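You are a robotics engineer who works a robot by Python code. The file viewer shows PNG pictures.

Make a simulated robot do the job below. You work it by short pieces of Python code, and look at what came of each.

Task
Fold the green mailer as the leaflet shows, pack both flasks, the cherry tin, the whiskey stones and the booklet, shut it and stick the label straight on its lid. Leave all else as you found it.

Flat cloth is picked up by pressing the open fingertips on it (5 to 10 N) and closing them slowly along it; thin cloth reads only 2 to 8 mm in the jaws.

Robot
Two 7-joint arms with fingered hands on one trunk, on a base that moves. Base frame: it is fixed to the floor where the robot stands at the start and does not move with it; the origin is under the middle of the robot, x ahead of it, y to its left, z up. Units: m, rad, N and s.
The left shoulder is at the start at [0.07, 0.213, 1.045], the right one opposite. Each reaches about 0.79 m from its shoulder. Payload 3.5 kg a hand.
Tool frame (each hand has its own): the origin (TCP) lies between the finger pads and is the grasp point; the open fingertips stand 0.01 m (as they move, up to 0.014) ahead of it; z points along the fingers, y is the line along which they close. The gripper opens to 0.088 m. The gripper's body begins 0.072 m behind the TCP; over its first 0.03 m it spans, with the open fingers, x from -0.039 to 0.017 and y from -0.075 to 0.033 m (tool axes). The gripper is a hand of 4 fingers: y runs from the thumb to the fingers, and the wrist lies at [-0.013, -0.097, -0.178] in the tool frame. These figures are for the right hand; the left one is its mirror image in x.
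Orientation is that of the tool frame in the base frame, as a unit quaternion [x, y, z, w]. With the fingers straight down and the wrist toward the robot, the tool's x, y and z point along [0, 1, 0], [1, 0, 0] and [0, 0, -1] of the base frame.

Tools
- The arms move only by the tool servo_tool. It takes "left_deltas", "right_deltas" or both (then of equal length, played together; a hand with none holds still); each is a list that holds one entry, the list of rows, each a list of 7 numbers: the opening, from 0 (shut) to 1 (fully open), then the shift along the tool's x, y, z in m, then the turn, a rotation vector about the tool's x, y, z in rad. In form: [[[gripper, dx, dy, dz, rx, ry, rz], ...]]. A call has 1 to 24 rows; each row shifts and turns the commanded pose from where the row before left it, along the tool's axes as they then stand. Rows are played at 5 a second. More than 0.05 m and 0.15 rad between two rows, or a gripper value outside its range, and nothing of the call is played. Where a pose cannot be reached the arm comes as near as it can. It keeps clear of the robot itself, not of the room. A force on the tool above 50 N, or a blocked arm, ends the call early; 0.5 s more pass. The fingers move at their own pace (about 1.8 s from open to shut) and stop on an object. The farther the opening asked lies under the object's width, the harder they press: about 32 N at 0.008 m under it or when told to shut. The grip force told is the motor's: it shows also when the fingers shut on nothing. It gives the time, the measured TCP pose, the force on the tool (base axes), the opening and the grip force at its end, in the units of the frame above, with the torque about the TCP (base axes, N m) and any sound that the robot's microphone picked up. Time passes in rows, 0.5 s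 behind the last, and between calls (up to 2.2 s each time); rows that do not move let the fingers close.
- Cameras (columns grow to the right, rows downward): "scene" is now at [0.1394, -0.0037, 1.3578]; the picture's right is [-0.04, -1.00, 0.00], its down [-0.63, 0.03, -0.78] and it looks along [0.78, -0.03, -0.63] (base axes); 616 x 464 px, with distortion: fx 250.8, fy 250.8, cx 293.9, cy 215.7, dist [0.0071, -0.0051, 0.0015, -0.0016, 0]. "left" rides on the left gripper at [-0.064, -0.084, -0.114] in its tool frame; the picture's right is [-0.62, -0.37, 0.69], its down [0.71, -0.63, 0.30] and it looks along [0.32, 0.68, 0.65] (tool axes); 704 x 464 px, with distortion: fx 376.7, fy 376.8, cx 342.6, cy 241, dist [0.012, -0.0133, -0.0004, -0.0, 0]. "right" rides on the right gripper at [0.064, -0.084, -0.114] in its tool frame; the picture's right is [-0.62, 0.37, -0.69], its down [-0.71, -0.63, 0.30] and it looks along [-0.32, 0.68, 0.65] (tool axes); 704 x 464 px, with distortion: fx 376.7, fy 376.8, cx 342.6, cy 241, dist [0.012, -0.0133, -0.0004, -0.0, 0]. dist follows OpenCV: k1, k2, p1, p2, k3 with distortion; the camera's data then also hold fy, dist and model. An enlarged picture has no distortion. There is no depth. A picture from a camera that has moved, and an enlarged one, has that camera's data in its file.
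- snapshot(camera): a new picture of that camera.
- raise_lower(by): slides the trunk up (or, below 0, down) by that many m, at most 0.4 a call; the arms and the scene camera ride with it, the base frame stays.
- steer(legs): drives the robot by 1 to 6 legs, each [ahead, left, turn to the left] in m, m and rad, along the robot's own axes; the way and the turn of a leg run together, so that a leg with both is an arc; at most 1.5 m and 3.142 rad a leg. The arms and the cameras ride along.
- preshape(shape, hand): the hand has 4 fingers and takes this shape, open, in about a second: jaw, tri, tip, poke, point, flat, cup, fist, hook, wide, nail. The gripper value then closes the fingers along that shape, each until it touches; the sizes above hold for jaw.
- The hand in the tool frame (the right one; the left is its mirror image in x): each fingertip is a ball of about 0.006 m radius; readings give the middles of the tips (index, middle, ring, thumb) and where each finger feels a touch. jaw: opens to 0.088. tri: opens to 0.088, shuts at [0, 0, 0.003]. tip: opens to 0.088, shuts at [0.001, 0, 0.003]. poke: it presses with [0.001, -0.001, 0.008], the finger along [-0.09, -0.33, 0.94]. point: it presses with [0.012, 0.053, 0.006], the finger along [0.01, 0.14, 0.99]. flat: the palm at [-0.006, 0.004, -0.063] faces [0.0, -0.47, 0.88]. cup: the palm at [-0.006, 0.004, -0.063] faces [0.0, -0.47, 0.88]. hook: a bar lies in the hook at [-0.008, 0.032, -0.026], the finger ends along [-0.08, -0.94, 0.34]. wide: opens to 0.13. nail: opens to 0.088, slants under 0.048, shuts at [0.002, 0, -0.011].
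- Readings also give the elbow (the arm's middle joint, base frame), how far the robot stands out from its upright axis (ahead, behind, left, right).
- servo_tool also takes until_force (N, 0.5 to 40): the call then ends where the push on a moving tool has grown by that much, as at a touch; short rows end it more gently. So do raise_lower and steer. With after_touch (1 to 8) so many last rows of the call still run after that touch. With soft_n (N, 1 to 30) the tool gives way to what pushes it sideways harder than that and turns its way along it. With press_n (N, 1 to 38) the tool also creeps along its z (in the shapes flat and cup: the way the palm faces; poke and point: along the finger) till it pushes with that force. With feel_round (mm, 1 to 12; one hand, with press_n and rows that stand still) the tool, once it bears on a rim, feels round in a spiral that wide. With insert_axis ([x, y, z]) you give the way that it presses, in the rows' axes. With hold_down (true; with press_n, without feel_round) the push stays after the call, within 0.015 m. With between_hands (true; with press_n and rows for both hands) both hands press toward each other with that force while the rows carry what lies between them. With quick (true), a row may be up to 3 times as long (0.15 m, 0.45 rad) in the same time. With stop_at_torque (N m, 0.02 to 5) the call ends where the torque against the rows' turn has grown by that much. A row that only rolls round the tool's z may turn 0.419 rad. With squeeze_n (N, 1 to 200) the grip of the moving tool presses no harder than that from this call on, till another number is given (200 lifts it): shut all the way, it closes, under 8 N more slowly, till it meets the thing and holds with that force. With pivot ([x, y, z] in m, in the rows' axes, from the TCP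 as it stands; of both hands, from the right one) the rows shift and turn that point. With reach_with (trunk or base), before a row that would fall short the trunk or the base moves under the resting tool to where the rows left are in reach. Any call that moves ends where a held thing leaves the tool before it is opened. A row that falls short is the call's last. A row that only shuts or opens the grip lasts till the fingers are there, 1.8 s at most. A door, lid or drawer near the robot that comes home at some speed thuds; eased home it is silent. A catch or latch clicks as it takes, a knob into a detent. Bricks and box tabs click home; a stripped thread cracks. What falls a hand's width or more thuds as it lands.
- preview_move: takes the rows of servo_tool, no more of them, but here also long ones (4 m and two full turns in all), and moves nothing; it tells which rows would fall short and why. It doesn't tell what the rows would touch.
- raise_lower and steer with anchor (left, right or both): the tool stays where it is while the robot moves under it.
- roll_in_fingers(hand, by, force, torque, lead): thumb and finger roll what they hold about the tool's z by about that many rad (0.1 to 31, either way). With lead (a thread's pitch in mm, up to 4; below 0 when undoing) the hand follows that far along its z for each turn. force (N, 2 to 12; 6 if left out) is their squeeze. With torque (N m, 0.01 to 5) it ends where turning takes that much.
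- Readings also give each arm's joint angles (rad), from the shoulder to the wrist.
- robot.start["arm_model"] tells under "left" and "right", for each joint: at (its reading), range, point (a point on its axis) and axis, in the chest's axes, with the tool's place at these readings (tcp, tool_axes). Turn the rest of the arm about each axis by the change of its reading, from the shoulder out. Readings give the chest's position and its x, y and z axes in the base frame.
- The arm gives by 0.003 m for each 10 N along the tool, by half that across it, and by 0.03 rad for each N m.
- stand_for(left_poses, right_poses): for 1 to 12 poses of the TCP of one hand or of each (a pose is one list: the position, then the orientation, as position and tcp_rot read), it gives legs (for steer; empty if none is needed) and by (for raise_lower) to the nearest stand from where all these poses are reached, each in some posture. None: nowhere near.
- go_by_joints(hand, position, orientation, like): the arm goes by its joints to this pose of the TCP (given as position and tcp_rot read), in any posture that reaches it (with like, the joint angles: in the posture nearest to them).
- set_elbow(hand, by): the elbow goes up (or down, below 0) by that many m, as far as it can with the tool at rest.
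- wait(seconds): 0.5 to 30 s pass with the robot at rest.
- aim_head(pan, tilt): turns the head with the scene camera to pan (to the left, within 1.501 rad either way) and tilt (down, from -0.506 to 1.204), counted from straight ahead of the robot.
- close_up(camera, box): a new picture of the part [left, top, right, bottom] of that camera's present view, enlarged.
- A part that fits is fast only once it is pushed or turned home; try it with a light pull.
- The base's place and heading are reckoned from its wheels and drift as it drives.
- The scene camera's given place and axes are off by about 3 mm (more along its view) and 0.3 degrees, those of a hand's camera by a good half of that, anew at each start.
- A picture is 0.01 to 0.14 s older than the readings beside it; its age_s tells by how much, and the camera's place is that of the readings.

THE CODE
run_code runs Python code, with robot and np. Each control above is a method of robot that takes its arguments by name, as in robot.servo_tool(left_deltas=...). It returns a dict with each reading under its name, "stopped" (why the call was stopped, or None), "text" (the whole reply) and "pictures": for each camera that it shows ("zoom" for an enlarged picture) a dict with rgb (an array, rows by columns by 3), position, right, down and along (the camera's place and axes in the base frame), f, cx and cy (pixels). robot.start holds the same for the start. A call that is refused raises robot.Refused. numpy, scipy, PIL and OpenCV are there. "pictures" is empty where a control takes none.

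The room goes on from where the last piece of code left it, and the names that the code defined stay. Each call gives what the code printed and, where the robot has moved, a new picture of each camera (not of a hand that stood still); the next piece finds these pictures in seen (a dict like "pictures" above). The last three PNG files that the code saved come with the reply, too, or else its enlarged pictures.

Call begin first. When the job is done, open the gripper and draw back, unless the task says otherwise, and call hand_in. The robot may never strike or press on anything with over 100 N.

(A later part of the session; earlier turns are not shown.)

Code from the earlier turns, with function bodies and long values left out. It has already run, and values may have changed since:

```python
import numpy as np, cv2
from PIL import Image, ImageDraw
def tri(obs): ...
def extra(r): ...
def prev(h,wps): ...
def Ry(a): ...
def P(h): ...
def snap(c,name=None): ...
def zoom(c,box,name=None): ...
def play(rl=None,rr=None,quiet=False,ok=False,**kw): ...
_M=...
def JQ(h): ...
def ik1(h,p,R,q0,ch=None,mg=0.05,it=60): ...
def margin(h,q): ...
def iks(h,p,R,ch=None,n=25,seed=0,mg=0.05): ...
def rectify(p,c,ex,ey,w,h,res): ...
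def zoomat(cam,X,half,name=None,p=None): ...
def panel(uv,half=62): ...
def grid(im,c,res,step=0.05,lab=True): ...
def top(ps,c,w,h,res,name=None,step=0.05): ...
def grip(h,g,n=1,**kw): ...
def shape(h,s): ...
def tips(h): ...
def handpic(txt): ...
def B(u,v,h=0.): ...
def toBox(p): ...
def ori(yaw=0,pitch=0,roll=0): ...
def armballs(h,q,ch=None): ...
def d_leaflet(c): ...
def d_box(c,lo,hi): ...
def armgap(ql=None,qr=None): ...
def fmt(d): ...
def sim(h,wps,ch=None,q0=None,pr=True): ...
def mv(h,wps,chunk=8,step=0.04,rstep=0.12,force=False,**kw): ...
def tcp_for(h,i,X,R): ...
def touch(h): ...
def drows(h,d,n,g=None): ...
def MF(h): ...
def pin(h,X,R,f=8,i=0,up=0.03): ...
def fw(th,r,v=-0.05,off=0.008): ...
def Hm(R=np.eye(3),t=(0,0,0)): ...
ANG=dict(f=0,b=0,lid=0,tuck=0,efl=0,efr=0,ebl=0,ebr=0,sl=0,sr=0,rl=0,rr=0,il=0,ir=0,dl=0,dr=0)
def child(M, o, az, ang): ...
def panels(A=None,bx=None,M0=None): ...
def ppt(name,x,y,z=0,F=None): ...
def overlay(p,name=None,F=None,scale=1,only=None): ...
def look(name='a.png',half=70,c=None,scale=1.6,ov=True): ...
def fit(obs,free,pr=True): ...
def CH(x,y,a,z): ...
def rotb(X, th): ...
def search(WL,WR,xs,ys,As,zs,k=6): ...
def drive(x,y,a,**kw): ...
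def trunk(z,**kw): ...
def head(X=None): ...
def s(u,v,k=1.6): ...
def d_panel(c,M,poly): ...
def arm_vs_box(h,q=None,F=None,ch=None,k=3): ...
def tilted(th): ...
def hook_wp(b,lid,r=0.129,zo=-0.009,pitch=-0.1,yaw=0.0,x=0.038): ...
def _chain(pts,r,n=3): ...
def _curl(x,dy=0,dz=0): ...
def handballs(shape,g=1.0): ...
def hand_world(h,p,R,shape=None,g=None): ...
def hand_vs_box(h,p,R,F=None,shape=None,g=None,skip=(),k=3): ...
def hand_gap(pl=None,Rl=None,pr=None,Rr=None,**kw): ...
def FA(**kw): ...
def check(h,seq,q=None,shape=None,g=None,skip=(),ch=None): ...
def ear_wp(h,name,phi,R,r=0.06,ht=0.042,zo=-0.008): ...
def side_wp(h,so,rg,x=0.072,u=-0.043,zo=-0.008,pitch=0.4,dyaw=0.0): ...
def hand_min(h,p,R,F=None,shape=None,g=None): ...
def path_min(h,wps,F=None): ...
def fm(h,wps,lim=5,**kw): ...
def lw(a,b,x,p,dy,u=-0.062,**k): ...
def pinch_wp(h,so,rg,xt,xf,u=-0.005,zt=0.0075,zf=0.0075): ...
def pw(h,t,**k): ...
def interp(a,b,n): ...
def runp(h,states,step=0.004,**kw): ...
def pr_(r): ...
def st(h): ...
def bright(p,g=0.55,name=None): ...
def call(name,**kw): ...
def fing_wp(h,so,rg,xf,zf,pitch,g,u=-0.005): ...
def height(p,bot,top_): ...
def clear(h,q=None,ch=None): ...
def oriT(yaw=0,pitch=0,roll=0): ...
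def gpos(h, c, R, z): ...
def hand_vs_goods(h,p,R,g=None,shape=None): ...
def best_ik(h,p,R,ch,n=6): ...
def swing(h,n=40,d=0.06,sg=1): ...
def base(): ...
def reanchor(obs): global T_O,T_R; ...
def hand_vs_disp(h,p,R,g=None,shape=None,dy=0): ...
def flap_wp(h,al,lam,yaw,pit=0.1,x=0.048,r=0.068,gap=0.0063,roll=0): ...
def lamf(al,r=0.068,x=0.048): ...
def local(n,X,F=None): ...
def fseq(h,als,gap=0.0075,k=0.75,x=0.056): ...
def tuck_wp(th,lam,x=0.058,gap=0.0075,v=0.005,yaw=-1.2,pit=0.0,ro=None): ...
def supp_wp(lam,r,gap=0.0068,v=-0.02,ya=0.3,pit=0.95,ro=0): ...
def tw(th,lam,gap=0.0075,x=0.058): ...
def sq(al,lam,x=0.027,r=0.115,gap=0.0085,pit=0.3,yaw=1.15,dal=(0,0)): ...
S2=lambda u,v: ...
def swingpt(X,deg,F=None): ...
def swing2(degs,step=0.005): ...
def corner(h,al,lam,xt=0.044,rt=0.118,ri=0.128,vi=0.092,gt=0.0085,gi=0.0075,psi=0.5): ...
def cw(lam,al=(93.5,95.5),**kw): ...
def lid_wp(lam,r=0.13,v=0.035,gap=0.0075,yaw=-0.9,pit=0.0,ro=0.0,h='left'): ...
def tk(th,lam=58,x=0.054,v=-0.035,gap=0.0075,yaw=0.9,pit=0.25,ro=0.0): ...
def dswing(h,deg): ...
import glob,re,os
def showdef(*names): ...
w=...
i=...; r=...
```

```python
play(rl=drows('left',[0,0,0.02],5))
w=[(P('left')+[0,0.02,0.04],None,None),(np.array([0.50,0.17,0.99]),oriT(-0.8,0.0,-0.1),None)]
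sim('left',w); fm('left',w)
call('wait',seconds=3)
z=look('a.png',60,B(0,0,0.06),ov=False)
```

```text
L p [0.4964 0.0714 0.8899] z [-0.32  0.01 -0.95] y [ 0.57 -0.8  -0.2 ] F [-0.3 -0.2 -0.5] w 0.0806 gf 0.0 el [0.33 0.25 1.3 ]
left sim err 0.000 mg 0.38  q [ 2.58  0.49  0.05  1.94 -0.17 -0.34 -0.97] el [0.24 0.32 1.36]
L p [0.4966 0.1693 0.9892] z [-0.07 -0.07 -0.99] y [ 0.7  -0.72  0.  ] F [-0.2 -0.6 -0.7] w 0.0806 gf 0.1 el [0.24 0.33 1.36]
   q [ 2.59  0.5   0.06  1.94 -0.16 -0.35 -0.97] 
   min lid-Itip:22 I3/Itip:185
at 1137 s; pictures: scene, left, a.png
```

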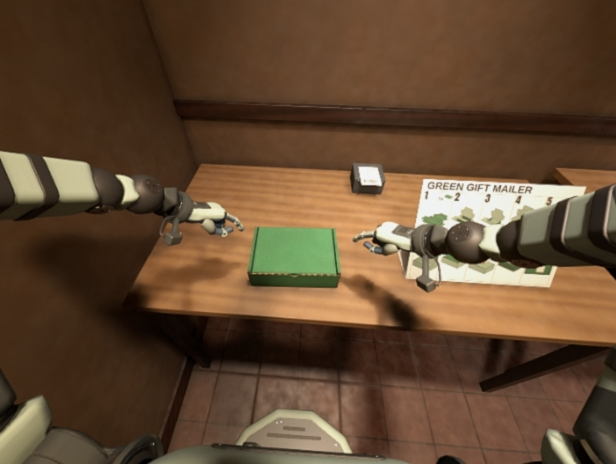

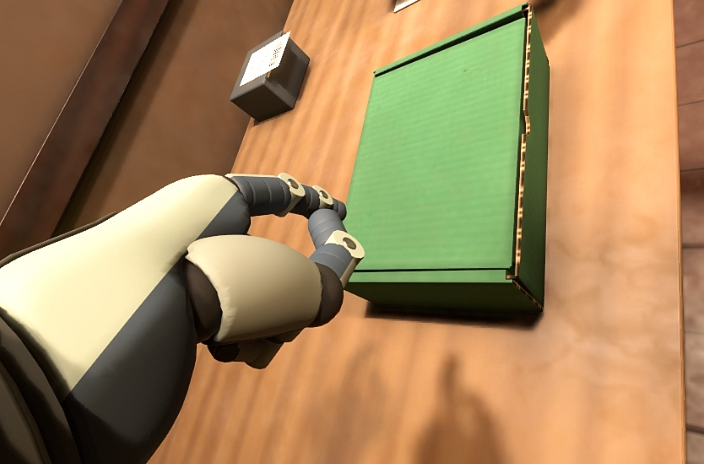

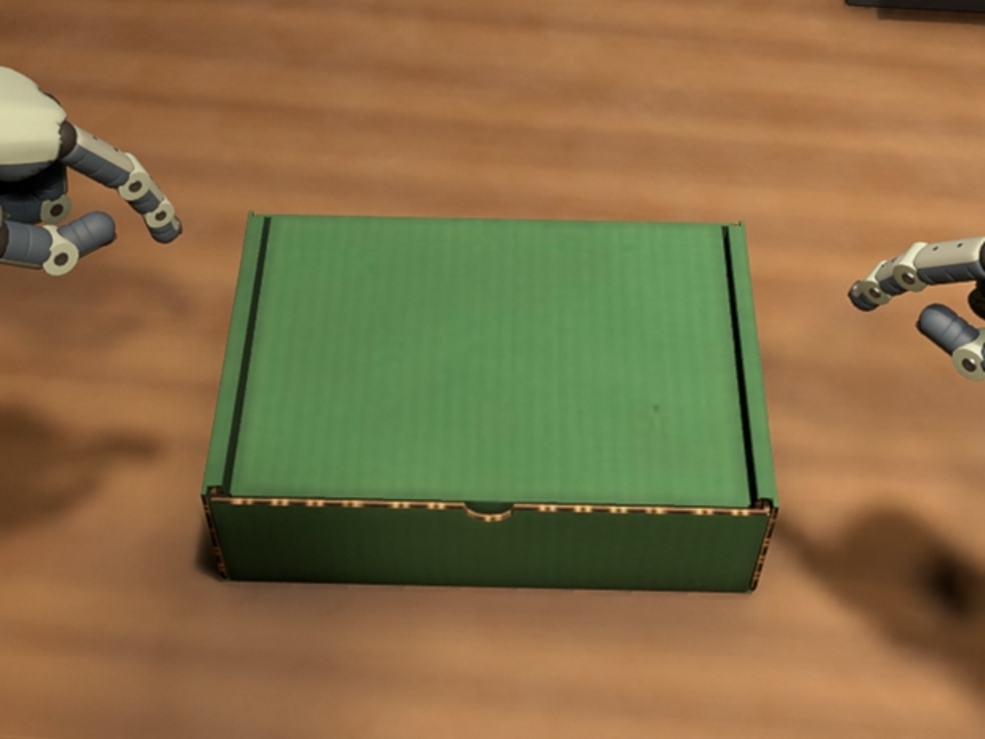

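```python
zl=zoomat('left',B(-0.05,0.11,0.06),70,'zl.png')
zr=zoomat('right',B(-0.05,-0.11,0.06),70,'zr.png')
overlay(z,'a.png',scale=1.6)
```

```text
at 1137 s; pictures: zl.png, zr.png, a.png
```

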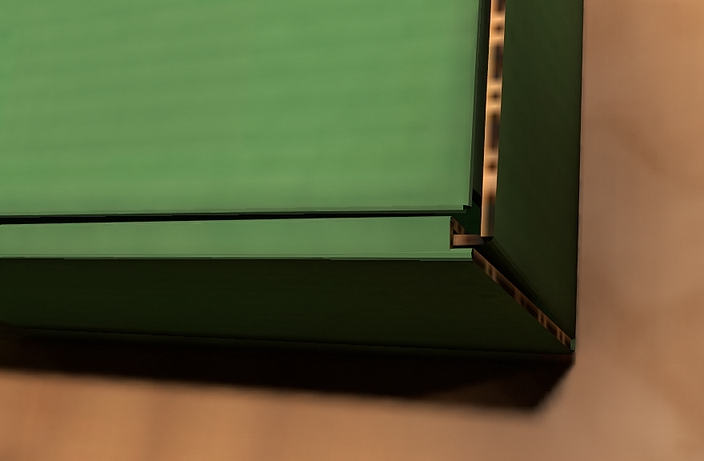

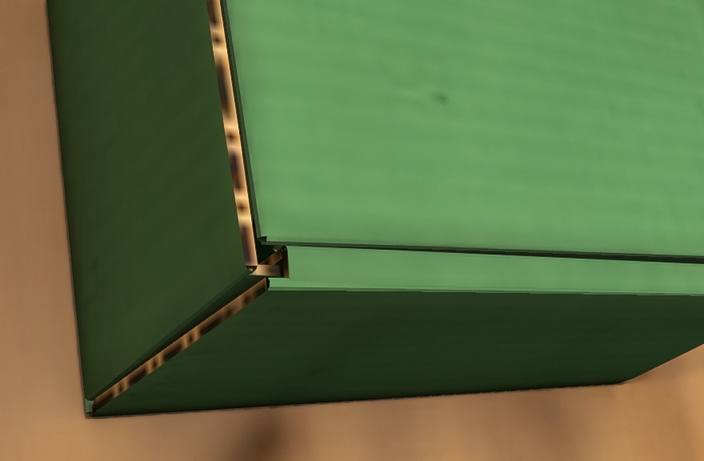

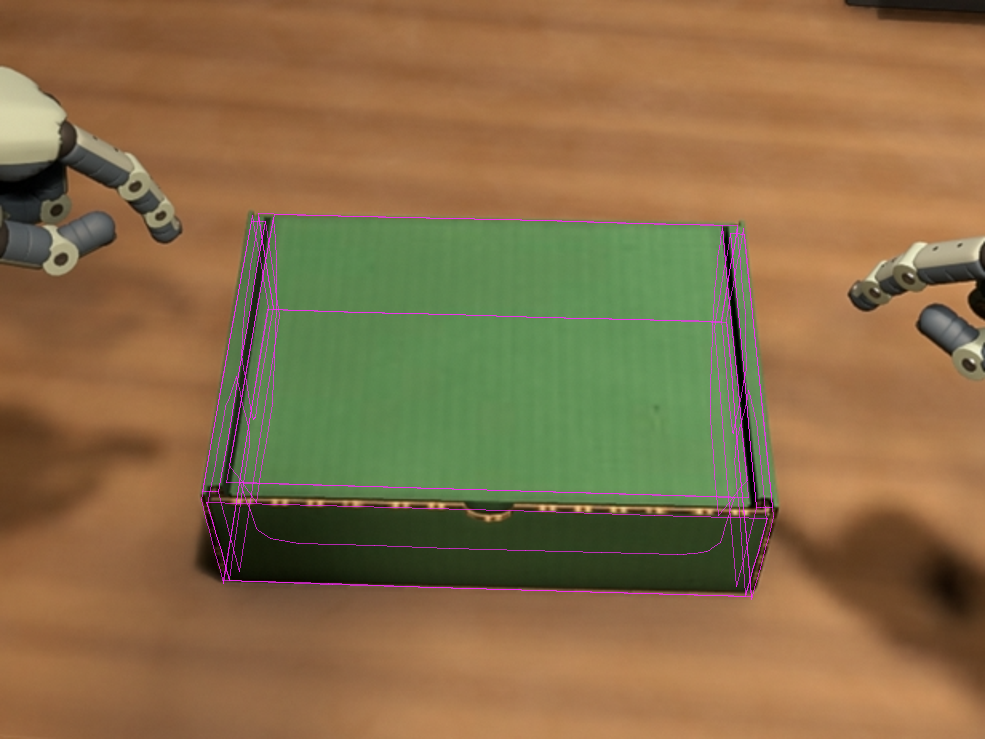

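```python
ANG.update(b=90,f=89,lid=90,tuck=90,dl=90,dr=90)
fit([(z,s(250,215),'b',(.078,.122)),(z,s(743,224),'b',(.078,-.122)),(z,s(223,578),'base',(-.082,.125)),(z,s(752,592),'base',(-.082,-.125)),(z,s(214,501),'f',(.0785,-.122)),(z,s(769,511),'f',(.0785,.122))],['x','y','yaw'])
print(sorted(glob.glob('*.png')))
showdef('hand_world','hand_pts','clear','ik1','iks','showik','margin','CH','gj','arm_vs_box','tri','rectify')
```

```text
BX [ 0.5712 -0.0056  0.0173] {} res mm [3.5 3.2 2.4 1.2 2.7 1.2]
['a.png', 'b.png', 'c.png', 'r.png', 's.png', 'z.png', 'zl.png', 'zr.png']
hand_pts ?
CH ?
at 1137 s; pictures: none, as the robot has not moved
```

```python
hb=handballs('jaw',0.0); 
for k,(c,r) in hb.items(): print(k,c.round(3),r)
print(_M['right']['lo'],_M['right']['hi']); print(_M['left']['lo'],_M['left']['hi'])
w=[(np.array([0.47,-0.2,1.08]),oriT(0.6,0.5),None),(np.array([0.50,-0.2,1.20]),oriT(0.3,1.0),None)]
sim('right',w); print(prev('right',w))
```

```text
I0 [ 0.008  0.026 -0.066] 0.0068
I1 [ 0.007  0.023 -0.054] 0.0068
I2 [ 0.007  0.019 -0.041] 0.0068
I3 [ 0.006  0.016 -0.029] 0.0068
I4 [ 0.006  0.014 -0.022] 0.0068
I5 [ 0.005  0.011 -0.015] 0.0068
I6 [ 0.005  0.009 -0.008] 0.0068
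I7 [ 0.005  0.008 -0.004] 0.0068
I8 [0.005 0.006 0.   ] 0.0068
Itip [0.005 0.005 0.004] 0.006
M0 [-0.008  0.026 -0.066] 0.0068
M1 [-0.008  0.027 -0.052] 0.0068
M2 [-0.008  0.028 -0.039] 0.0068
M3 [-0.008  0.029 -0.025] 0.0068
M4 [-0.008  0.025 -0.018] 0.0068
M5 [-0.008  0.021 -0.01 ] 0.0068
M6 [-0.008  0.017 -0.003] 0.0068
M7 [-0.008  0.013 -0.001] 0.0068
M8 [-0.009  0.009  0.001] 0.0068
Mtip [-0.009  0.005  0.003] 0.006
R0 [-0.023  0.026 -0.068] 0.0068
R1 [-0.023  0.027 -0.054] 0.0068
R2 [-0.023  0.028 -0.041] 0.0068
R3 [-0.023  0.029 -0.027] 0.0068
R4 [-0.023  0.025 -0.02 ] 0.0068
R5 [-0.023  0.021 -0.012] 0.0068
R6 [-0.023  0.017 -0.005] 0.0068
R7 [-0.023  0.013 -0.003] 0.0068
R8 [-0.024  0.009 -0.001] 0.0068
Rtip [-0.024  0.005  0.001] 0.006
T0 [ 0.006 -0.022 -0.082] 0.012
T1 [ 0.005 -0.021 -0.068] 0.012
T2 [ 0.004 -0.021 -0.054] 0.012
T3 [ 0.003 -0.02  -0.04 ] 0.0068
T4 [ 0.002 -0.017 -0.031] 0.0068
T5 [ 0.001 -0.015 -0.021] 0.0068
T6 [ 0.    -0.012 -0.012] 0.0068
T7 [ 0.    -0.01  -0.007] 0.0068
T8 [ 0.    -0.008 -0.002] 0.0068
Ttip [ 0.    -0.006  0.003] 0.006
P00 [ 0.004  0.018 -0.071] 0.013
P01 [ 0.004  0.    -0.083] 0.014
P02 [ 0.004 -0.018 -0.094] 0.015
P03 [ 0.004 -0.035 -0.104] 0.016
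P10 [-0.022  0.018 -0.071] 0.013
P11 [-0.022  0.    -0.083] 0.014
P12 [-0.022 -0.018 -0.094] 0.015
P13 [-0.022 -0.035 -0.104] 0.016
W0 [-0.012 -0.058 -0.123] 0.034
W1 [-0.012 -0.075 -0.148] 0.036
W2 [-0.013 -0.097 -0.178] 0.045
C [ 0.067 -0.089 -0.121] 0.018
C2 [ 0.04  -0.078 -0.125] 0.012
[-1.1519 -0.4014 -2.5656  0.0349 -1.4661 -2.0071 -3.002 ] [2.9671 2.5656 2.5656 2.5133 1.4661 2.0071 3.002 ]
[-1.1519 -0.4014 -2.5656  0.0349 -1.4661 -2.0071 -3.002 ] [2.9671 2.5656 2.5656 2.5133 1.4661 2.0071 3.002 ]
right sim err 0.000 mg 0.02  q [ 2.94  0.32 -0.27  2.48 -1.03  0.79 -1.12] el [ 0.15 -0.34  1.42]
every row is in reach
right fingertips at the last pose, as now bent (base frame): [[0.839, -0.457, 1.245], [0.77, -0.485, 1.221], [0.766, -0.498, 1.222], [0.805, -0.458, 1.234]]
at 1137 s; pictures: scene
```

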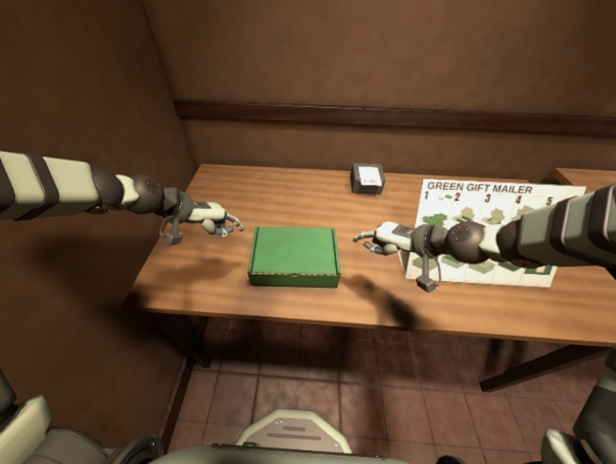

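```python
for al in (0.35,0.45,0.6):
  for yaw in (0,-0.2):
    R=oriT(yaw,np.pi/2-al); p=np.array([0.888,-0.278,0.855])
    for bx,by,cz in ((0.14,0.0,1.10),(0.18,0.02,1.14)):
        ch=CH(bx,by,0,cz); o=iks('right',p,R,ch,12)
        print(al,yaw,bx,by,cz)
        for q,mg,el in o[:3]: print('   ',q.round(2),'mg %.2f'%mg,el.round(2),{k:round(v,3) for k,v in clear('right',q,ch).items()},arm_vs_box('right',q,ch=ch,k=1))
```

```text
np.float64(0.222)} sr:0.104(b16)
    [ 0.79  0.4   2.13  0.71 -0.72 -0.18 -2.11] mg 0.44 [ 0.42 -0.3   0.91] {'wall': np.float64(0.654), 'leaf': np.float64(0.002), 'table': np.float64(-0.014), 'disp': np.float64(0.049), 'back': np.float64(0.222)} sr:0.104(b16)
0.35 0 0.18 0.02 1.14
    [ 0.76  0.47  1.81  0.68 -0.96 -0.06 -1.85] mg 0.50 [ 0.45 -0.3   0.95] {'wall': np.float64(0.633), 'leaf': np.float64(-0.002), 'table': np.float64(-0.02), 'disp': np.float64(0.049), 'back': np.float64(0.222)} sr:0.104(b16)
    [ 0.84  0.47  1.52  0.6  -1.05  0.11 -1.67] mg 0.42 [ 0.46 -0.3   0.96] {'wall': np.float64(0.633), 'leaf': np.float64(-0.01), 'table': np.float64(-0.021), 'disp': np.float64(0.05), 'back': np.float64(0.222)} sr:0.104(b16)
    [ 0.66  0.45  2.16  0.79 -0.79 -0.23 -2.1 ] mg 0.41 [ 0.43 -0.3   0.93] {'wall': np.float64(0.633), 'leaf': np.float64(0.005), 'table': np.float64(-0.012), 'disp': np.float64(0.049), 'back': np.float64(0.222)} sr:0.101(b10)
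0.35 -0.2 0.14 0.0 1.1
    [ 1.31  0.33  0.5   0.74 -0.75  1.07 -1.02] mg 0.70 [ 0.48 -0.29  1.  ] {'wall': np.float64(0.654), 'leaf': np.float64(-0.009), 'table': np.float64(0.0), 'disp': np.float64(0.05), 'back': np.float64(0.223)} sr:0.081(b11)
    [ 0.87  0.32  1.84  0.6  -0.94  0.15 -2.  ] mg 0.52 [ 0.44 -0.28  0.92] {'wall': np.float64(0.654), 'leaf': np.float64(0.026), 'table': np.float64(-0.025), 'disp': np.float64(0.05), 'back': np.float64(0.223)} sr:0.072(b10)
    [ 0.95  0.34  1.52  0.56 -0.98  0.36 -1.79] mg 0.48 [ 0.44 -0.28  0.93] {'wall': np.float64(0.654), 'leaf': np.float64(0.015), 'table': np.float64(-0.025), 'disp': np.float64(0.05), 'back': np.float64(0.223)} sr:0.081(b11)
0.35 -0.2 0.18 0.02 1.14
    [ 1.19  0.38  0.49  0.73 -0.98  1.09 -1.17] mg 0.48 [ 0.5  -0.29  1.01] {'wall': np.float64(0.633), 'leaf': np.float64(-0.01), 'table': np.float64(0.0), 'disp': np.float64(0.05), 'back': np.float64(0.223)} sr:0.081(b11)
    [ 0.67  0.36  2.13  0.76 -0.94 -0.04 -2.19] mg 0.44 [ 0.44 -0.27  0.93] {'wall': np.float64(0.633), 'leaf': np.float64(0.035), 'table': np.float64(-0.019), 'disp': np.float64(0.05), 'back': np.float64(0.223)} sr:0.059(b10)
    [ 0.78  0.4   1.73  0.66 -1.07  0.2  -1.94] mg 0.40 [ 0.45 -0.28  0.94] {'wall': np.float64(0.633), 'leaf': np.float64(0.023), 'table': np.float64(-0.025), 'disp': np.float64(0.05), 'back': np.float64(0.223)} sr:0.076(b10)
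0.45 0 0.14 0.0 1.1
    [ 0.94  0.53  1.67  0.83 -0.78  0.15 -1.84] mg 0.69 [ 0.43 -0.34  0.95] {'wall': np.float64(0.654), 'leaf': np.float64(-0.024), 'table': np.float64(0.004), 'disp': np.float64(0.048), 'back': np.float64(0.218)} sr:0.101(b16)
    [ 1.39  0.4   0.41  0.81 -0.81  0.85 -0.95] mg 0.65 [ 0.48 -0.32  1.03] {'wall': np.float64(0.654), 'leaf': np.float64(-0.044), 'table': np.float64(0.02), 'disp': np.float64(0.048), 'back': np.float64(0.217)} sr:0.102(b16)
    [ 0.8   0.49  2.09  0.89 -0.62 -0.02 -2.13] mg 0.48 [ 0.41 -0.33  0.92] {'wall': np.float64(0.654), 'leaf': np.float64(-0.013), 'table': np.float64(0.007), 'disp': np.float64(0.048), 'back': np.float64(0.218)} sr:0.101(b16)
0.45 0 0.18 0.02 1.14
    [ 0.87  0.6   1.55  0.87 -0.92  0.18 -1.78] mg 0.54 [ 0.45 -0.33  0.97] {'wall': np.float64(0.633), 'leaf': np.float64(-0.025), 'table': np.float64(0.004), 'disp': np.float64(0.048), 'back': np.float64(0.217)} sr:0.102(b16)
    [ 0.66  0.56  2.11  0.96 -0.7  -0.06 -2.12] mg 0.46 [ 0.42 -0.33  0.94] {'wall': np.float64(0.633), 'leaf': np.float64(-0.01), 'table': np.float64(0.009), 'disp': np.float64(0.048), 'back': np.float64(0.217)} sr:0.102(b16)
    [ 1.27  0.47  0.43  0.82 -1.01  0.85 -1.1 ] mg 0.45 [ 0.5  -0.31  1.04] {'wall': np.float64(0.633), 'leaf': np.float64(-0.046), 'table': np.float64(0.02), 'disp': np.float64(0.048), 'back': np.float64(0.217)} sr:0.102(b16)
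0.45 -0.2 0.14 0.0 1.1
    [ 1.44  0.36  0.48  0.92 -0.61  1.07 -0.94] mg 0.76 [ 0.48 -0.3   1.04] {'wall': np.float64(0.654), 'leaf': np.float64(-0.01), 'table': np.float64(0.02), 'disp': np.float64(0.049), 'back': np.float64(0.218)} sr:0.080(b11)
    [ 0.89  0.43  1.81  0.83 -0.85  0.31 -2.05] mg 0.62 [ 0.43 -0.31  0.93] {'wall': np.float64(0.654), 'leaf': np.float64(0.014), 'table': np.float64(-0.003), 'disp': np.float64(0.049), 'back': np.float64(0.218)} sr:0.080(b11)
    [ 1.    0.46  1.5   0.81 -0.89  0.47 -1.84] mg 0.58 [ 0.44 -0.32  0.95] {'wall': np.float64(0.654), 'leaf': np.float64(0.006), 'table': np.float64(-0.001), 'disp': np.float64(0.049), 'back': np.float64(0.218)} sr:0.080(b11)
0.45 -0.2 0.18 0.02 1.14
    [ 1.32  0.42  0.45  0.94 -0.88  1.11 -1.12] mg 0.58 [ 0.51 -0.3   1.05] {'wall': np.float64(0.633), 'leaf': np.float64(-0.015), 'table': np.float64(0.02), 'disp': np.float64(0.049), 'back': np.float64(0.218)} sr:0.080(b11)
    [ 0.74  0.49  1.87  0.92 -0.93  0.24 -2.1 ] mg 0.54 [ 0.44 -0.31  0.95] {'wall': np.float64(0.633), 'leaf': np.float64(0.018), 'table': np.float64(-0.002), 'disp': np.float64(0.049), 'back': np.float64(0.218)} sr:0.076(b10)
    [ 0.86  0.52  1.58  0.88 -1.    0.4  -1.92] mg 0.47 [ 0.45 -0.31  0.96] {'wall': np.float64(0.633), 'leaf': np.float64(0.009), 'table': np.float64(-0.002), 'disp': np.float64(0.049), 'back': np.float64(0.219)} sr:0.080(b11)
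0.6 0 0.14 0.0 1.1
    [ 0.98  0.64  1.72  1.03 -0.56  0.27 -1.87] mg 0.85 [ 0.42 -0.37  0.96] {'wall': np.float64(0.654), 'leaf': np.float64(-0.027), 'table': np.float64(0.042), 'disp': np.float64(0.045), 'back': np.float64(0.21)} sr:0.100(b16)
    [ 1.56  0.42  0.34  1.01 -0.62  0.81 -0.83] mg 0.82 [ 0.48 -0.32  1.07] {'wall': np.float64(0.654), 'leaf': np.float64(-0.025), 'table': np.float64(0.05), 'disp': np.float64(0.045), 'back': np.float64(0.21)} sr:0.100(b16)
    [ 0.84  0.59  2.06  1.05 -0.45  0.18 -2.1 ] mg 0.51 [ 0.41 -0.36  0.94] {'wall': np.float64(0.654), 'leaf': np.float64(-0.021), 'table': np.float64(0.041), 'disp': np.float64(0.045), 'back': np.float64(0.21)} sr:0.100(b16)
0.6 0 0.18 0.02 1.14
    [ 0.87  0.71  1.69  1.1  -0.68  0.25 -1.88] mg 0.78 [ 0.44 -0.36  0.99] {'wall': np.float64(0.633), 'leaf': np.float64(-0.025), 'table': np.float64(0.042), 'disp': np.float64(0.045), 'back': np.float64(0.21)} sr:0.100(b16)
    [ 1.46  0.5   0.34  1.05 -0.84  0.85 -1.  ] mg 0.63 [ 0.51 -0.32  1.09] {'wall': np.float64(0.633), 'leaf': np.float64(-0.032), 'table': np.float64(0.05), 'disp': np.float64(0.046), 'back': np.float64(0.21)} sr:0.100(b16)
    [ 0.69  0.66  2.08  1.13 -0.54  0.13 -2.11] mg 0.49 [ 0.42 -0.35  0.96] {'wall': np.float64(0.633), 'leaf': np.float64(-0.018), 'table': np.float64(0.042), 'disp': np.float64(0.045), 'back': np.float64(0.21)} sr:0.100(b16)
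0.6 -0.2 0.14 0.0 1.1
    [ 1.07  0.57  1.51  1.02 -0.68  0.59 -1.82] mg 0.78 [ 0.44 -0.35  0.97] {'wall': np.float64(0.654), 'leaf': np.float64(-0.005), 'table': np.float64(0.038), 'disp': np.float64(0.046), 'back': np.float64(0.211)} sr:0.082(b11)
    [ 1.59  0.38  0.45  1.09 -0.33  1.01 -0.74] mg 0.78 [ 0.49 -0.31  1.08] {'wall': np.float64(0.654), 'leaf': np.float64(0.002), 'table': np.float64(0.05), 'disp': np.float64(0.046), 'back': np.float64(0.211)} sr:0.082(b11)
    [ 0.89  0.52  1.92  1.03 -0.65  0.43 -2.12] mg 0.65 [ 0.42 -0.34  0.94] {'wall': np.float64(0.654), 'leaf': np.float64(0.008), 'table': np.float64(0.032), 'disp': np.float64(0.047), 'back': np.float64(0.212)} sr:0.082(b11)
0.6 -0.2 0.18 0.02 1.14
    [ 1.5   0.45  0.41  1.15 -0.62  1.08 -0.94] mg 0.85 [ 0.52 -0.31  1.1 ] {'wall': np.float64(0.633), 'leaf': np.float64(-0.009), 'table': np.float64(0.05), 'disp': np.float64(0.046), 'back': np.float64(0.211)} sr:0.082(b11)
    [ 0.82  0.62  1.78  1.11 -0.78  0.45 -2.05] mg 0.68 [ 0.44 -0.34  0.97] {'wall': np.float64(0.633), 'leaf': np.float64(0.005), 'table': np.float64(0.033), 'disp': np.float64(0.046), 'back': np.float64(0.211)} sr:0.082(b11)
    [ 0.97  0.64  1.47  1.1  -0.83  0.58 -1.86] mg 0.64 [ 0.46 -0.35  1.  ] {'wall': np.float64(0.633), 'leaf': np.float64(-0.004), 'table': np.float64(0.036), 'disp': np.float64(0.046), 'back': np.float64(0.211)} sr:0.082(b11)
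at 1137 s; pictures: none, as the robot has not moved
```

```python
LB=np.array([0.93,-0.278,0.85])
zl=zoomat('left',LB,45,'zl.png')
zr=zoomat('right',LB,50,'zr.png')
zs=zoomat('scene',LB,38,'z.png')
```

```text
at 1137 s; pictures: zl.png, zr.png, z.png
```

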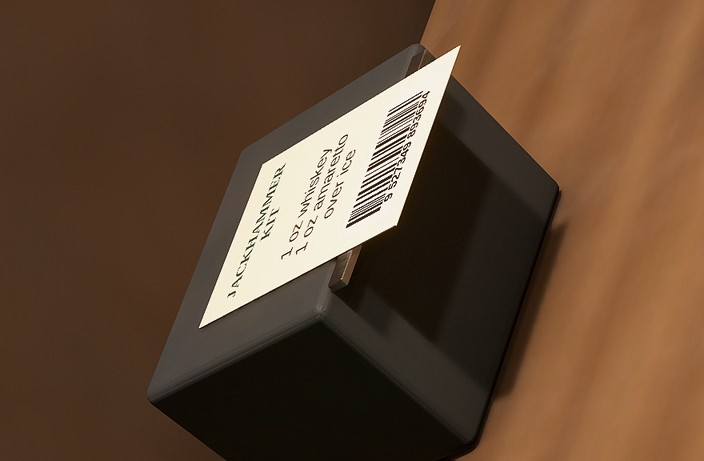

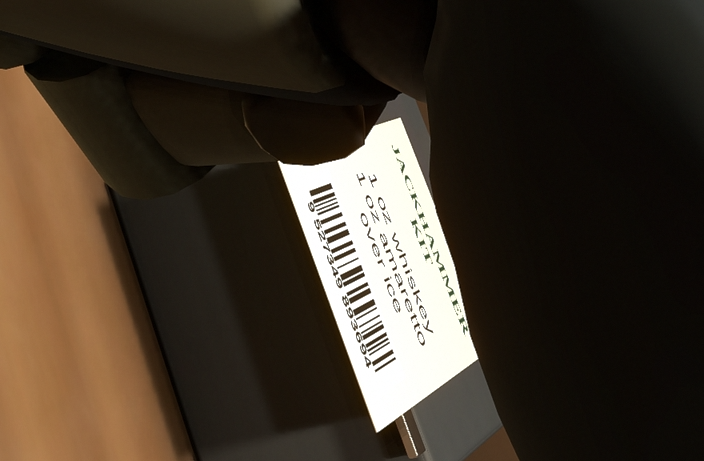

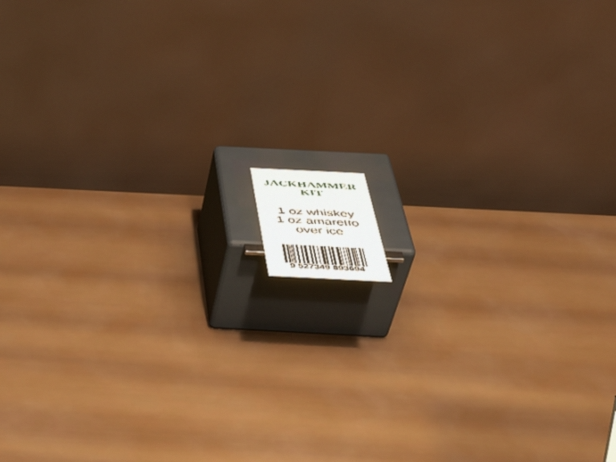

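```python
for n,o in dict(FL=[(zl,(397,226)),(zs,(268,276))],FR=[(zl,(461,45)),(zs,(392,281)),(zr,(376,432))],RL=[(zl,(200,327)),(zs,(251,168)),(zr,(400,118))],RR=[(zl,(262,166)),(zs,(364,173))],
  barL=[(zl,(343,281)),(zs,(245,253))],barR=[(zl,(434,54)),(zs,(404,260)),(zr,(416,455))],dFLtop=[(zl,(323,309)),(zs,(228,243))],dFLbot=[(zl,(477,443)),(zs,(210,328))],dFRbot=[(zl,(559,188)),(zs,(386,337))]).items():
    X,e=tri(o); print(n,X.round(4),e)
```

```text
FL [ 0.8723 -0.2414  0.8627] [0.0019, 0.0019]
FR [ 0.8757 -0.3216  0.8585] [0.0032, 0.0031, 0.0027]
RL [ 0.9904 -0.2505  0.8585] [0.0033, 0.0029, 0.0023]
RR [ 0.9818 -0.3196  0.8629] [0.0024, 0.0024]
barL [ 0.8962 -0.2307  0.8614] [0.0022, 0.0022]
barR [ 0.8989 -0.3338  0.8564] [0.0017, 0.0027, 0.0022]
dFLtop [ 0.9028 -0.2211  0.8625] [0.0012, 0.0012]
dFLbot [ 0.9041 -0.2219  0.7913] [0.0016, 0.0016]
dFRbot [ 0.902  -0.3367  0.7906] [0.0025, 0.0025]
at 1137 s; pictures: none, as the robot has not moved
```

```python
def boxd(h,q,ch): return min(d_box(c,[0.485,-0.135,0.78],[0.657,0.125,0.863])-r for c,r in armballs(h,q,ch))
res=[]
p=np.array([0.888,-0.28,0.857])
for h,stands in (('right',((0.14,0.06,1.10),(0.2,0.06,1.16),(0.2,0.1,1.16))),('left',((0.2,-0.15,1.16),(0.2,-0.25,1.16),(0.16,-0.3,1.12)))):
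  for al in (0.55,0.7):
    for yaw in (-0.15,-0.3,-0.45):
      for bx,by,cz in stands:
        R=oriT(yaw,np.pi/2-al); ch=CH(bx,by,0,cz); out=[]
        for q3 in (0.1,0.6,1.2):
            q,e=ik1(h,p,R,np.array([1.4,0.4,q3,1.0,-0.6,0.8,-0.9]),ch)
            if e<1e-3:
                c=clear(h,q,ch); out.append('q3 %.1f mg%.2f lf%.0f tb%.0f bx%.0f w%.0f'%(q[2],margin(h,q),c['leaf']*1e3,c['table']*1e3,boxd(h,q,ch)*1e3,c['wall']*1e3))
        print(h[0],al,yaw,bx,by,cz,' | '.join(out))
```

```text
r 0.55 -0.15 0.14 0.06 1.1 q3 0.3 mg0.86 lf-1 tb42 bx85 w594 | q3 0.5 mg0.84 lf-5 tb42 bx86 w594 | q3 0.8 mg0.77 lf-7 tb42 bx86 w594
r 0.55 -0.15 0.2 0.06 1.16 q3 0.2 mg0.66 lf-13 tb42 bx86 w593 | q3 0.4 mg0.57 lf-18 tb42 bx86 w593 | q3 0.7 mg0.50 lf-19 tb42 bx86 w593
r 0.55 -0.15 0.2 0.1 1.16 q3 0.2 mg0.66 lf-4 tb42 bx86 w553 | q3 0.4 mg0.58 lf-7 tb42 bx85 w553 | q3 0.7 mg0.53 lf-7 tb42 bx86 w553
r 0.55 -0.3 0.14 0.06 1.1 q3 0.5 mg0.85 lf25 tb42 bx58 w594 | q3 0.6 mg0.91 lf18 tb42 bx58 w594 | q3 0.9 mg0.85 lf14 tb42 bx58 w594
r 0.55 -0.3 0.2 0.06 1.16 q3 0.3 mg0.80 lf12 tb42 bx58 w593 | q3 0.5 mg0.69 lf6 tb42 bx58 w593 | q3 0.7 mg0.56 lf4 tb42 bx58 w593
r 0.55 -0.3 0.2 0.1 1.16 q3 0.3 mg0.81 lf21 tb42 bx58 w553 | q3 0.5 mg0.69 lf16 tb42 bx58 w553 | q3 0.7 mg0.59 lf14 tb42 bx58 w553
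r 0.55 -0.45 0.14 0.06 1.1 q3 0.7 mg0.84 lf49 tb42 bx36 w594 | q3 0.8 mg0.87 lf43 tb42 bx36 w594 | q3 0.9 mg0.89 lf39 tb42 bx36 w594
r 0.55 -0.45 0.2 0.06 1.16 q3 0.5 mg0.70 lf37 tb42 bx36 w593 | q3 0.6 mg0.74 lf32 tb42 bx36 w593 | q3 0.8 mg0.65 lf28 tb42 bx36 w593
r 0.55 -0.45 0.2 0.1 1.16 q3 0.5 mg0.77 lf46 tb42 bx36 w553 | q3 0.6 mg0.82 lf41 tb42 bx36 w553 | q3 0.8 mg0.67 lf38 tb42 bx36 w553
r 0.7 -0.15 0.14 0.06 1.1 q3 0.4 mg0.90 lf0 tb67 bx91 w594 | q3 0.6 mg0.98 lf-4 tb67 bx91 w594 | q3 0.9 mg1.00 lf-4 tb67 bx91 w594
r 0.7 -0.15 0.2 0.06 1.16 q3 0.3 mg0.84 lf-10 tb67 bx91 w593 | q3 0.4 mg0.77 lf-13 tb67 bx91 w593 | q3 0.8 mg0.73 lf-11 tb67 bx91 w593
r 0.7 -0.15 0.2 0.1 1.16 q3 0.2 mg0.81 lf-6 tb67 bx91 w553 | q3 0.4 mg0.76 lf-9 tb67 bx91 w553 | q3 0.8 mg0.74 lf-6 tb67 bx91 w553
r 0.7 -0.3 0.14 0.06 1.1 q3 0.5 mg0.90 lf32 tb67 bx66 w594 | q3 0.7 mg0.97 lf24 tb67 bx66 w594 | q3 1.0 mg1.04 lf18 tb67 bx66 w594
r 0.7 -0.3 0.2 0.06 1.16 q3 0.4 mg0.92 lf16 tb67 bx66 w593 | q3 0.6 mg0.91 lf9 tb67 bx66 w593 | q3 0.8 mg0.80 lf5 tb67 bx66 w593
r 0.7 -0.3 0.2 0.1 1.16 q3 0.4 mg0.98 lf25 tb67 bx66 w553 | q3 0.5 mg0.89 lf20 tb67 bx66 w553 | q3 0.8 mg0.81 lf16 tb67 bx66 w553
r 0.7 -0.45 0.14 0.06 1.1 q3 0.8 mg0.89 lf53 tb67 bx46 w594 | q3 0.9 mg0.94 lf45 tb67 bx46 w594 | q3 1.1 mg0.98 lf38 tb67 bx46 w594
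r 0.7 -0.45 0.2 0.06 1.16 q3 0.6 mg0.81 lf37 tb67 bx46 w593 | q3 0.7 mg0.84 lf30 tb67 bx46 w593 | q3 0.9 mg0.89 lf26 tb67 bx46 w593
r 0.7 -0.45 0.2 0.1 1.16 q3 0.6 mg0.89 lf47 tb67 bx46 w553 | q3 0.7 mg0.92 lf40 tb67 bx46 w553 | q3 0.9 mg0.90 lf36 tb67 bx46 w553
l 0.55 -0.15 0.2 -0.15 1.16 
l 0.55 -0.15 0.2 -0.25 1.16 q3 0.5 mg0.29 lf85 tb42 bx13 w477 | q3 0.6 mg0.32 lf85 tb42 bx3 w477 | q3 0.7 mg0.35 lf85 tb42 bx-4 w477
l 0.55 -0.15 0.16 -0.3 1.12 q3 0.5 mg0.40 lf85 tb42 bx16 w528 | q3 0.6 mg0.44 lf85 tb42 bx7 w528 | q3 0.8 mg0.48 lf85 tb42 bx1 w520
l 0.55 -0.3 0.2 -0.15 1.16 q3 0.6 mg0.05 lf112 tb43 bx-10 w377 | q3 0.6 mg0.05 lf112 tb43 bx-10 w377 | q3 0.6 mg0.05 lf112 tb43 bx-10 w377
l 0.55 -0.3 0.2 -0.25 1.16 q3 0.4 mg0.32 lf112 tb42 bx-4 w477 | q3 0.5 mg0.36 lf112 tb42 bx-15 w477 | q3 0.7 mg0.40 lf112 tb42 bx-27 w477
l 0.55 -0.3 0.16 -0.3 1.12 q3 0.4 mg0.41 lf112 tb42 bx-5 w528 | q3 0.5 mg0.46 lf112 tb42 bx-15 w520 | q3 0.7 mg0.52 lf112 tb42 bx-25 w508
l 0.55 -0.45 0.2 -0.15 1.16 q3 0.4 mg0.09 lf123 tb42 bx-11 w377 | q3 0.5 mg0.09 lf123 tb42 bx-17 w377 | q3 0.5 mg0.07 lf123 tb42 bx-22 w377
l 0.55 -0.45 0.2 -0.25 1.16 q3 0.3 mg0.33 lf123 tb42 bx-2 w477 | q3 0.4 mg0.37 lf123 tb42 bx-10 w477 | q3 0.6 mg0.43 lf123 tb42 bx-24 w477
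l 0.55 -0.45 0.16 -0.3 1.12 q3 0.3 mg0.41 lf123 tb42 bx-6 w527 | q3 0.4 mg0.47 lf123 tb42 bx-17 w516 | q3 0.7 mg0.53 lf123 tb42 bx-31 w503
l 0.7 -0.15 0.2 -0.15 1.16 q3 0.8 mg0.06 lf76 tb67 bx40 w377 | q3 0.9 mg0.07 lf76 tb67 bx31 w377 | q3 1.0 mg0.07 lf76 tb67 bx26 w377
l 0.7 -0.15 0.2 -0.25 1.16 q3 0.7 mg0.36 lf76 tb67 bx42 w477 | q3 0.8 mg0.41 lf76 tb67 bx29 w477 | q3 0.9 mg0.44 lf76 tb67 bx20 w477
l 0.7 -0.15 0.16 -0.3 1.12 q3 0.6 mg0.45 lf76 tb67 bx46 w524 | q3 0.8 mg0.51 lf76 tb67 bx35 w511 | q3 0.9 mg0.56 lf76 tb67 bx25 w500
l 0.7 -0.3 0.2 -0.15 1.16 q3 0.7 mg0.13 lf104 tb67 bx26 w377 | q3 0.8 mg0.16 lf104 tb67 bx16 w377 | q3 0.9 mg0.17 lf104 tb67 bx11 w377
l 0.7 -0.3 0.2 -0.25 1.16 q3 0.5 mg0.37 lf104 tb67 bx31 w477 | q3 0.7 mg0.43 lf104 tb67 bx20 w477 | q3 0.8 mg0.48 lf104 tb67 bx8 w470
l 0.7 -0.3 0.16 -0.3 1.12 q3 0.5 mg0.46 lf104 tb67 bx31 w520 | q3 0.6 mg0.52 lf104 tb67 bx21 w505 | q3 0.8 mg0.59 lf104 tb67 bx10 w490
l 0.7 -0.45 0.2 -0.15 1.16 q3 0.6 mg0.16 lf113 tb67 bx25 w377 | q3 0.7 mg0.19 lf113 tb67 bx17 w377 | q3 0.8 mg0.21 lf113 tb67 bx11 w377
l 0.7 -0.45 0.2 -0.25 1.16 q3 0.4 mg0.37 lf113 tb67 bx30 w477 | q3 0.5 mg0.43 lf113 tb67 bx22 w477 | q3 0.7 mg0.50 lf113 tb67 bx9 w461
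l 0.7 -0.45 0.16 -0.3 1.12 q3 0.3 mg0.45 lf113 tb67 bx26 w519 | q3 0.5 mg0.52 lf113 tb67 bx17 w503 | q3 0.8 mg0.60 lf113 tb67 bx6 w485
at 1137 s; pictures: none, as the robot has not moved
```

```python
def RG(al=0.55,psi=-0.4): return oriT(0,np.pi/2-al)@Ry(psi)
print(RG().round(2))
wl=[(np.array([0.50,0.10,1.06]),oriT(-0.55,0.15,0.1),None)]
sim('left',wl); print(prev('left',wl))
wr=[(np.array([0.53,-0.2,1.03]),oriT(0.4,0.55),None),(np.array([0.63,-0.24,1.05]),RG(),None)]
sim('right',wr); print(prev('right',wr)); print(path_min('right',wr))
```

```text
[[ 0.33  0.52  0.79]
 [ 0.92  0.   -0.39]
 [-0.2   0.85 -0.48]]
left sim err 0.000 mg 0.14  q [ 2.82  0.28  0.25  2.19  0.04  0.06 -0.57] el [0.19 0.26 1.42]
every row is in reach
left fingertips at the last pose, as now bent (base frame): [[0.899, -0.223, 1.066], [0.861, -0.167, 1.106], [0.867, -0.156, 1.111], [0.873, -0.206, 1.084]]
right sim err 0.000 mg 0.26  q [ 1.87  0.59  0.99  1.92  0.67  1.6  -0.64] el [ 0.32 -0.39  1.22]
every row is in reach
right fingertips at the last pose, as now bent (base frame): [[0.965, -0.532, 1.093], [0.891, -0.518, 1.07], [0.88, -0.526, 1.073], [0.936, -0.515, 1.08]]
((136.0, 'rr-Itip:136'), (232.0, 'I8/C:232'))
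at 1137 s; pictures: scene
```

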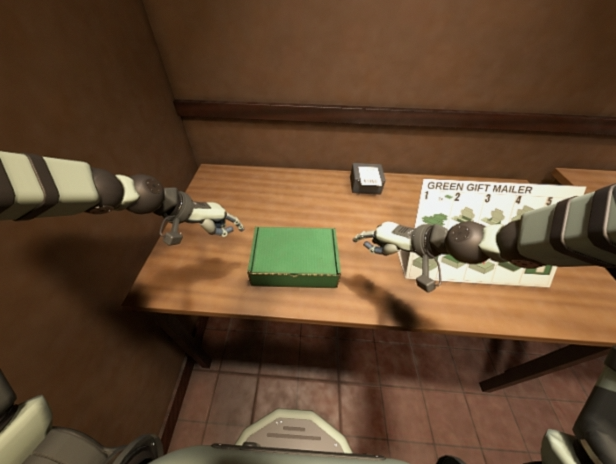

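```python
fm('right',wr); shape('right','jaw'); grip('right',0.3,4,squeeze_n=8)
wl=[(np.array([0.52,0.11,1.05]),oriT(-0.55,0.2,0.1),None)]
fm('left',wl)
print(clear('left'),clear('right'))
ps=snap('scene'); zz=zoom('scene',[400,170,590,312],'z.png')
```

```text
R p [ 0.6321 -0.2393  1.0497] z [ 0.78 -0.39 -0.48] y [0.53 0.   0.85] F [-0.6 -0.2  0.2] w 0.0 gf 0.0 el [ 0.32 -0.39  1.22]
   q [ 1.88  0.6   0.97  1.92  0.64  1.6  -0.67] 
   min rr-Itip:136 I8/C:232
R p [ 0.6317 -0.2394  1.0512] z [ 0.78 -0.39 -0.48] y [0.53 0.01 0.85] F [-0.3  0.  -0.1] w 0.0275 gf 0.0 el [ 0.32 -0.38  1.22]
L p [0.5194 0.1116 1.0523] z [ 0.22 -0.02 -0.97] y [ 0.82 -0.53  0.2 ] F [ 0.   0.4 -0.7] w 0.0806 gf 0.0 el [0.21 0.28 1.41]
   q [ 2.77  0.33  0.21  2.16 -0.01  0.12 -0.66] 
   min dl-Itip:132 Itip/C:188
{'wall': np.float64(0.16644042635832468), 'leaf': np.float64(0.4487094999163076), 'table': np.float64(0.3070838744508082), 'disp': np.float64(0.5319639715753534), 'back': np.float64(0.5336948502642819)} {'wall': np.float64(0.6183779415320135), 'leaf': np.float64(0.12743599647357942), 'table': np.float64(0.2213575191558317), 'disp': np.float64(0.36875664454065893), 'back': np.float64(0.4688317008338043)}
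at 1145 s; pictures: scene, right, left, z.png
```

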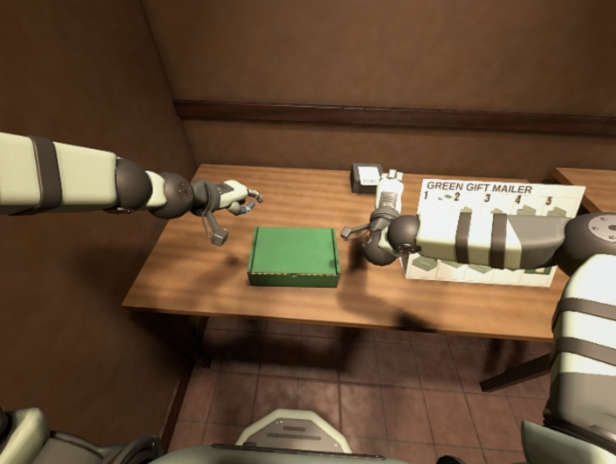

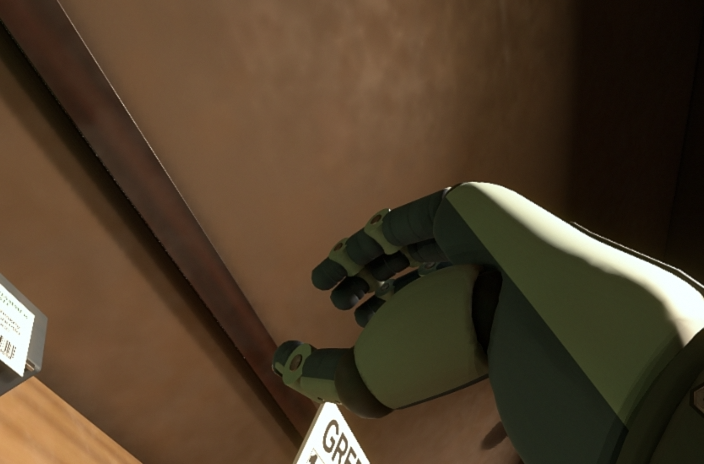

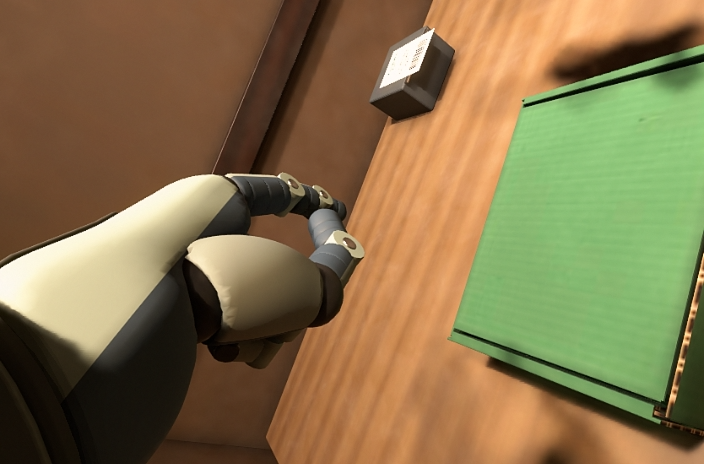

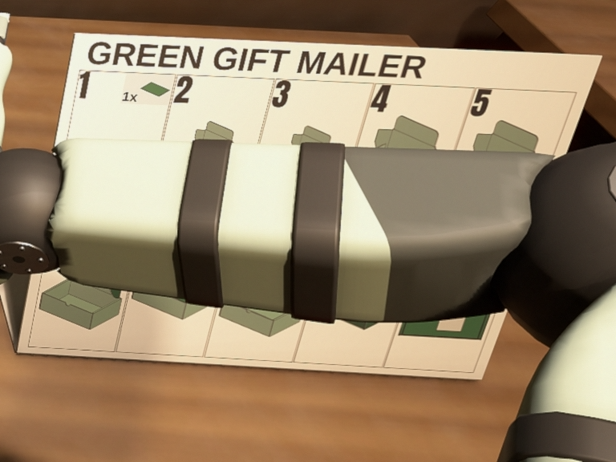

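```python
ch=CH(0.13,0.04,0,1.10)
print(clear('left',ch=ch),clear('right',ch=ch))
drive(0.13,0.04,0.0); trunk(1.11)
head([0.75,-0.2,0.83])
print(P('left'),P('right'),clear('left'),clear('right'))
ps=snap('scene')
```

```text
{'wall': np.float64(0.09610486702255544), 'leaf': np.float64(0.48707178307085397), 'table': np.float64(0.25210074669601035), 'disp': np.float64(0.4833682302911656), 'back': np.float64(0.4131994952454672)} {'wall': np.float64(0.5447924057137099), 'leaf': np.float64(0.1492113565618693), 'table': np.float64(0.16657413931115198), 'disp': np.float64(0.24403322783401435), 'back': np.float64(0.3444461353171445)}
base [0.1282 0.0372 0.0076] None []
chest [0.1327 0.0401 1.1136] None
[0.6422 0.1854 1.0046] [ 0.7595 -0.1652  1.0036] {'wall': np.float64(0.0959356285878939), 'leaf': np.float64(0.48861942989387186), 'table': np.float64(0.2620630068147496), 'disp': np.float64(0.4880167594221073), 'back': np.float64(0.4128803309559751)} {'wall': np.float64(0.5427294152967097), 'leaf': np.float64(0.15123755099337338), 'table': np.float64(0.17684192663477186), 'disp': np.float64(0.2505760675265877), 'back': np.float64(0.3432690517526429)}
at 1150 s; pictures: scene, right, left
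```

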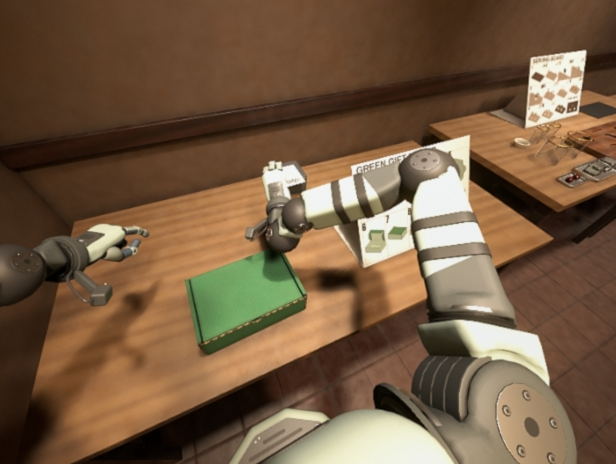

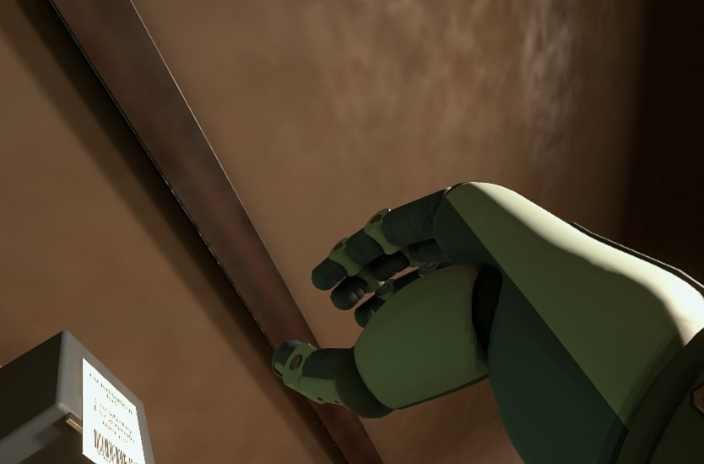

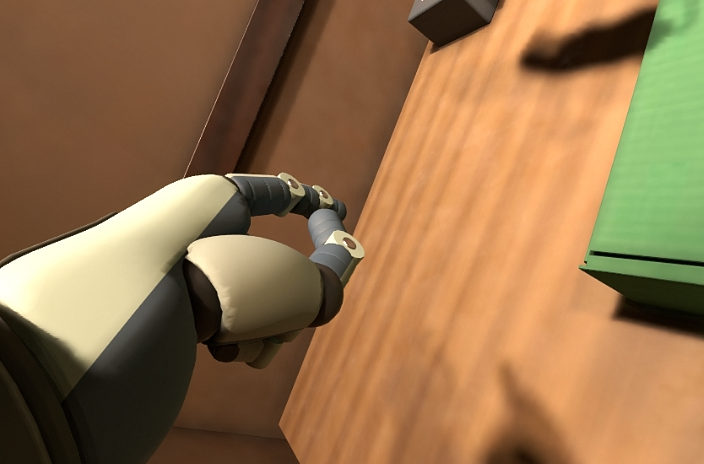

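```python
z=look('a.png',55,B(0,0,0.05))
Image.fromarray(z['rgb']).resize((int(616*1.6),int(462*1.6)),Image.BICUBIC).save('b.png')
```

```text
at 1150 s; pictures: a.png, b.png
```

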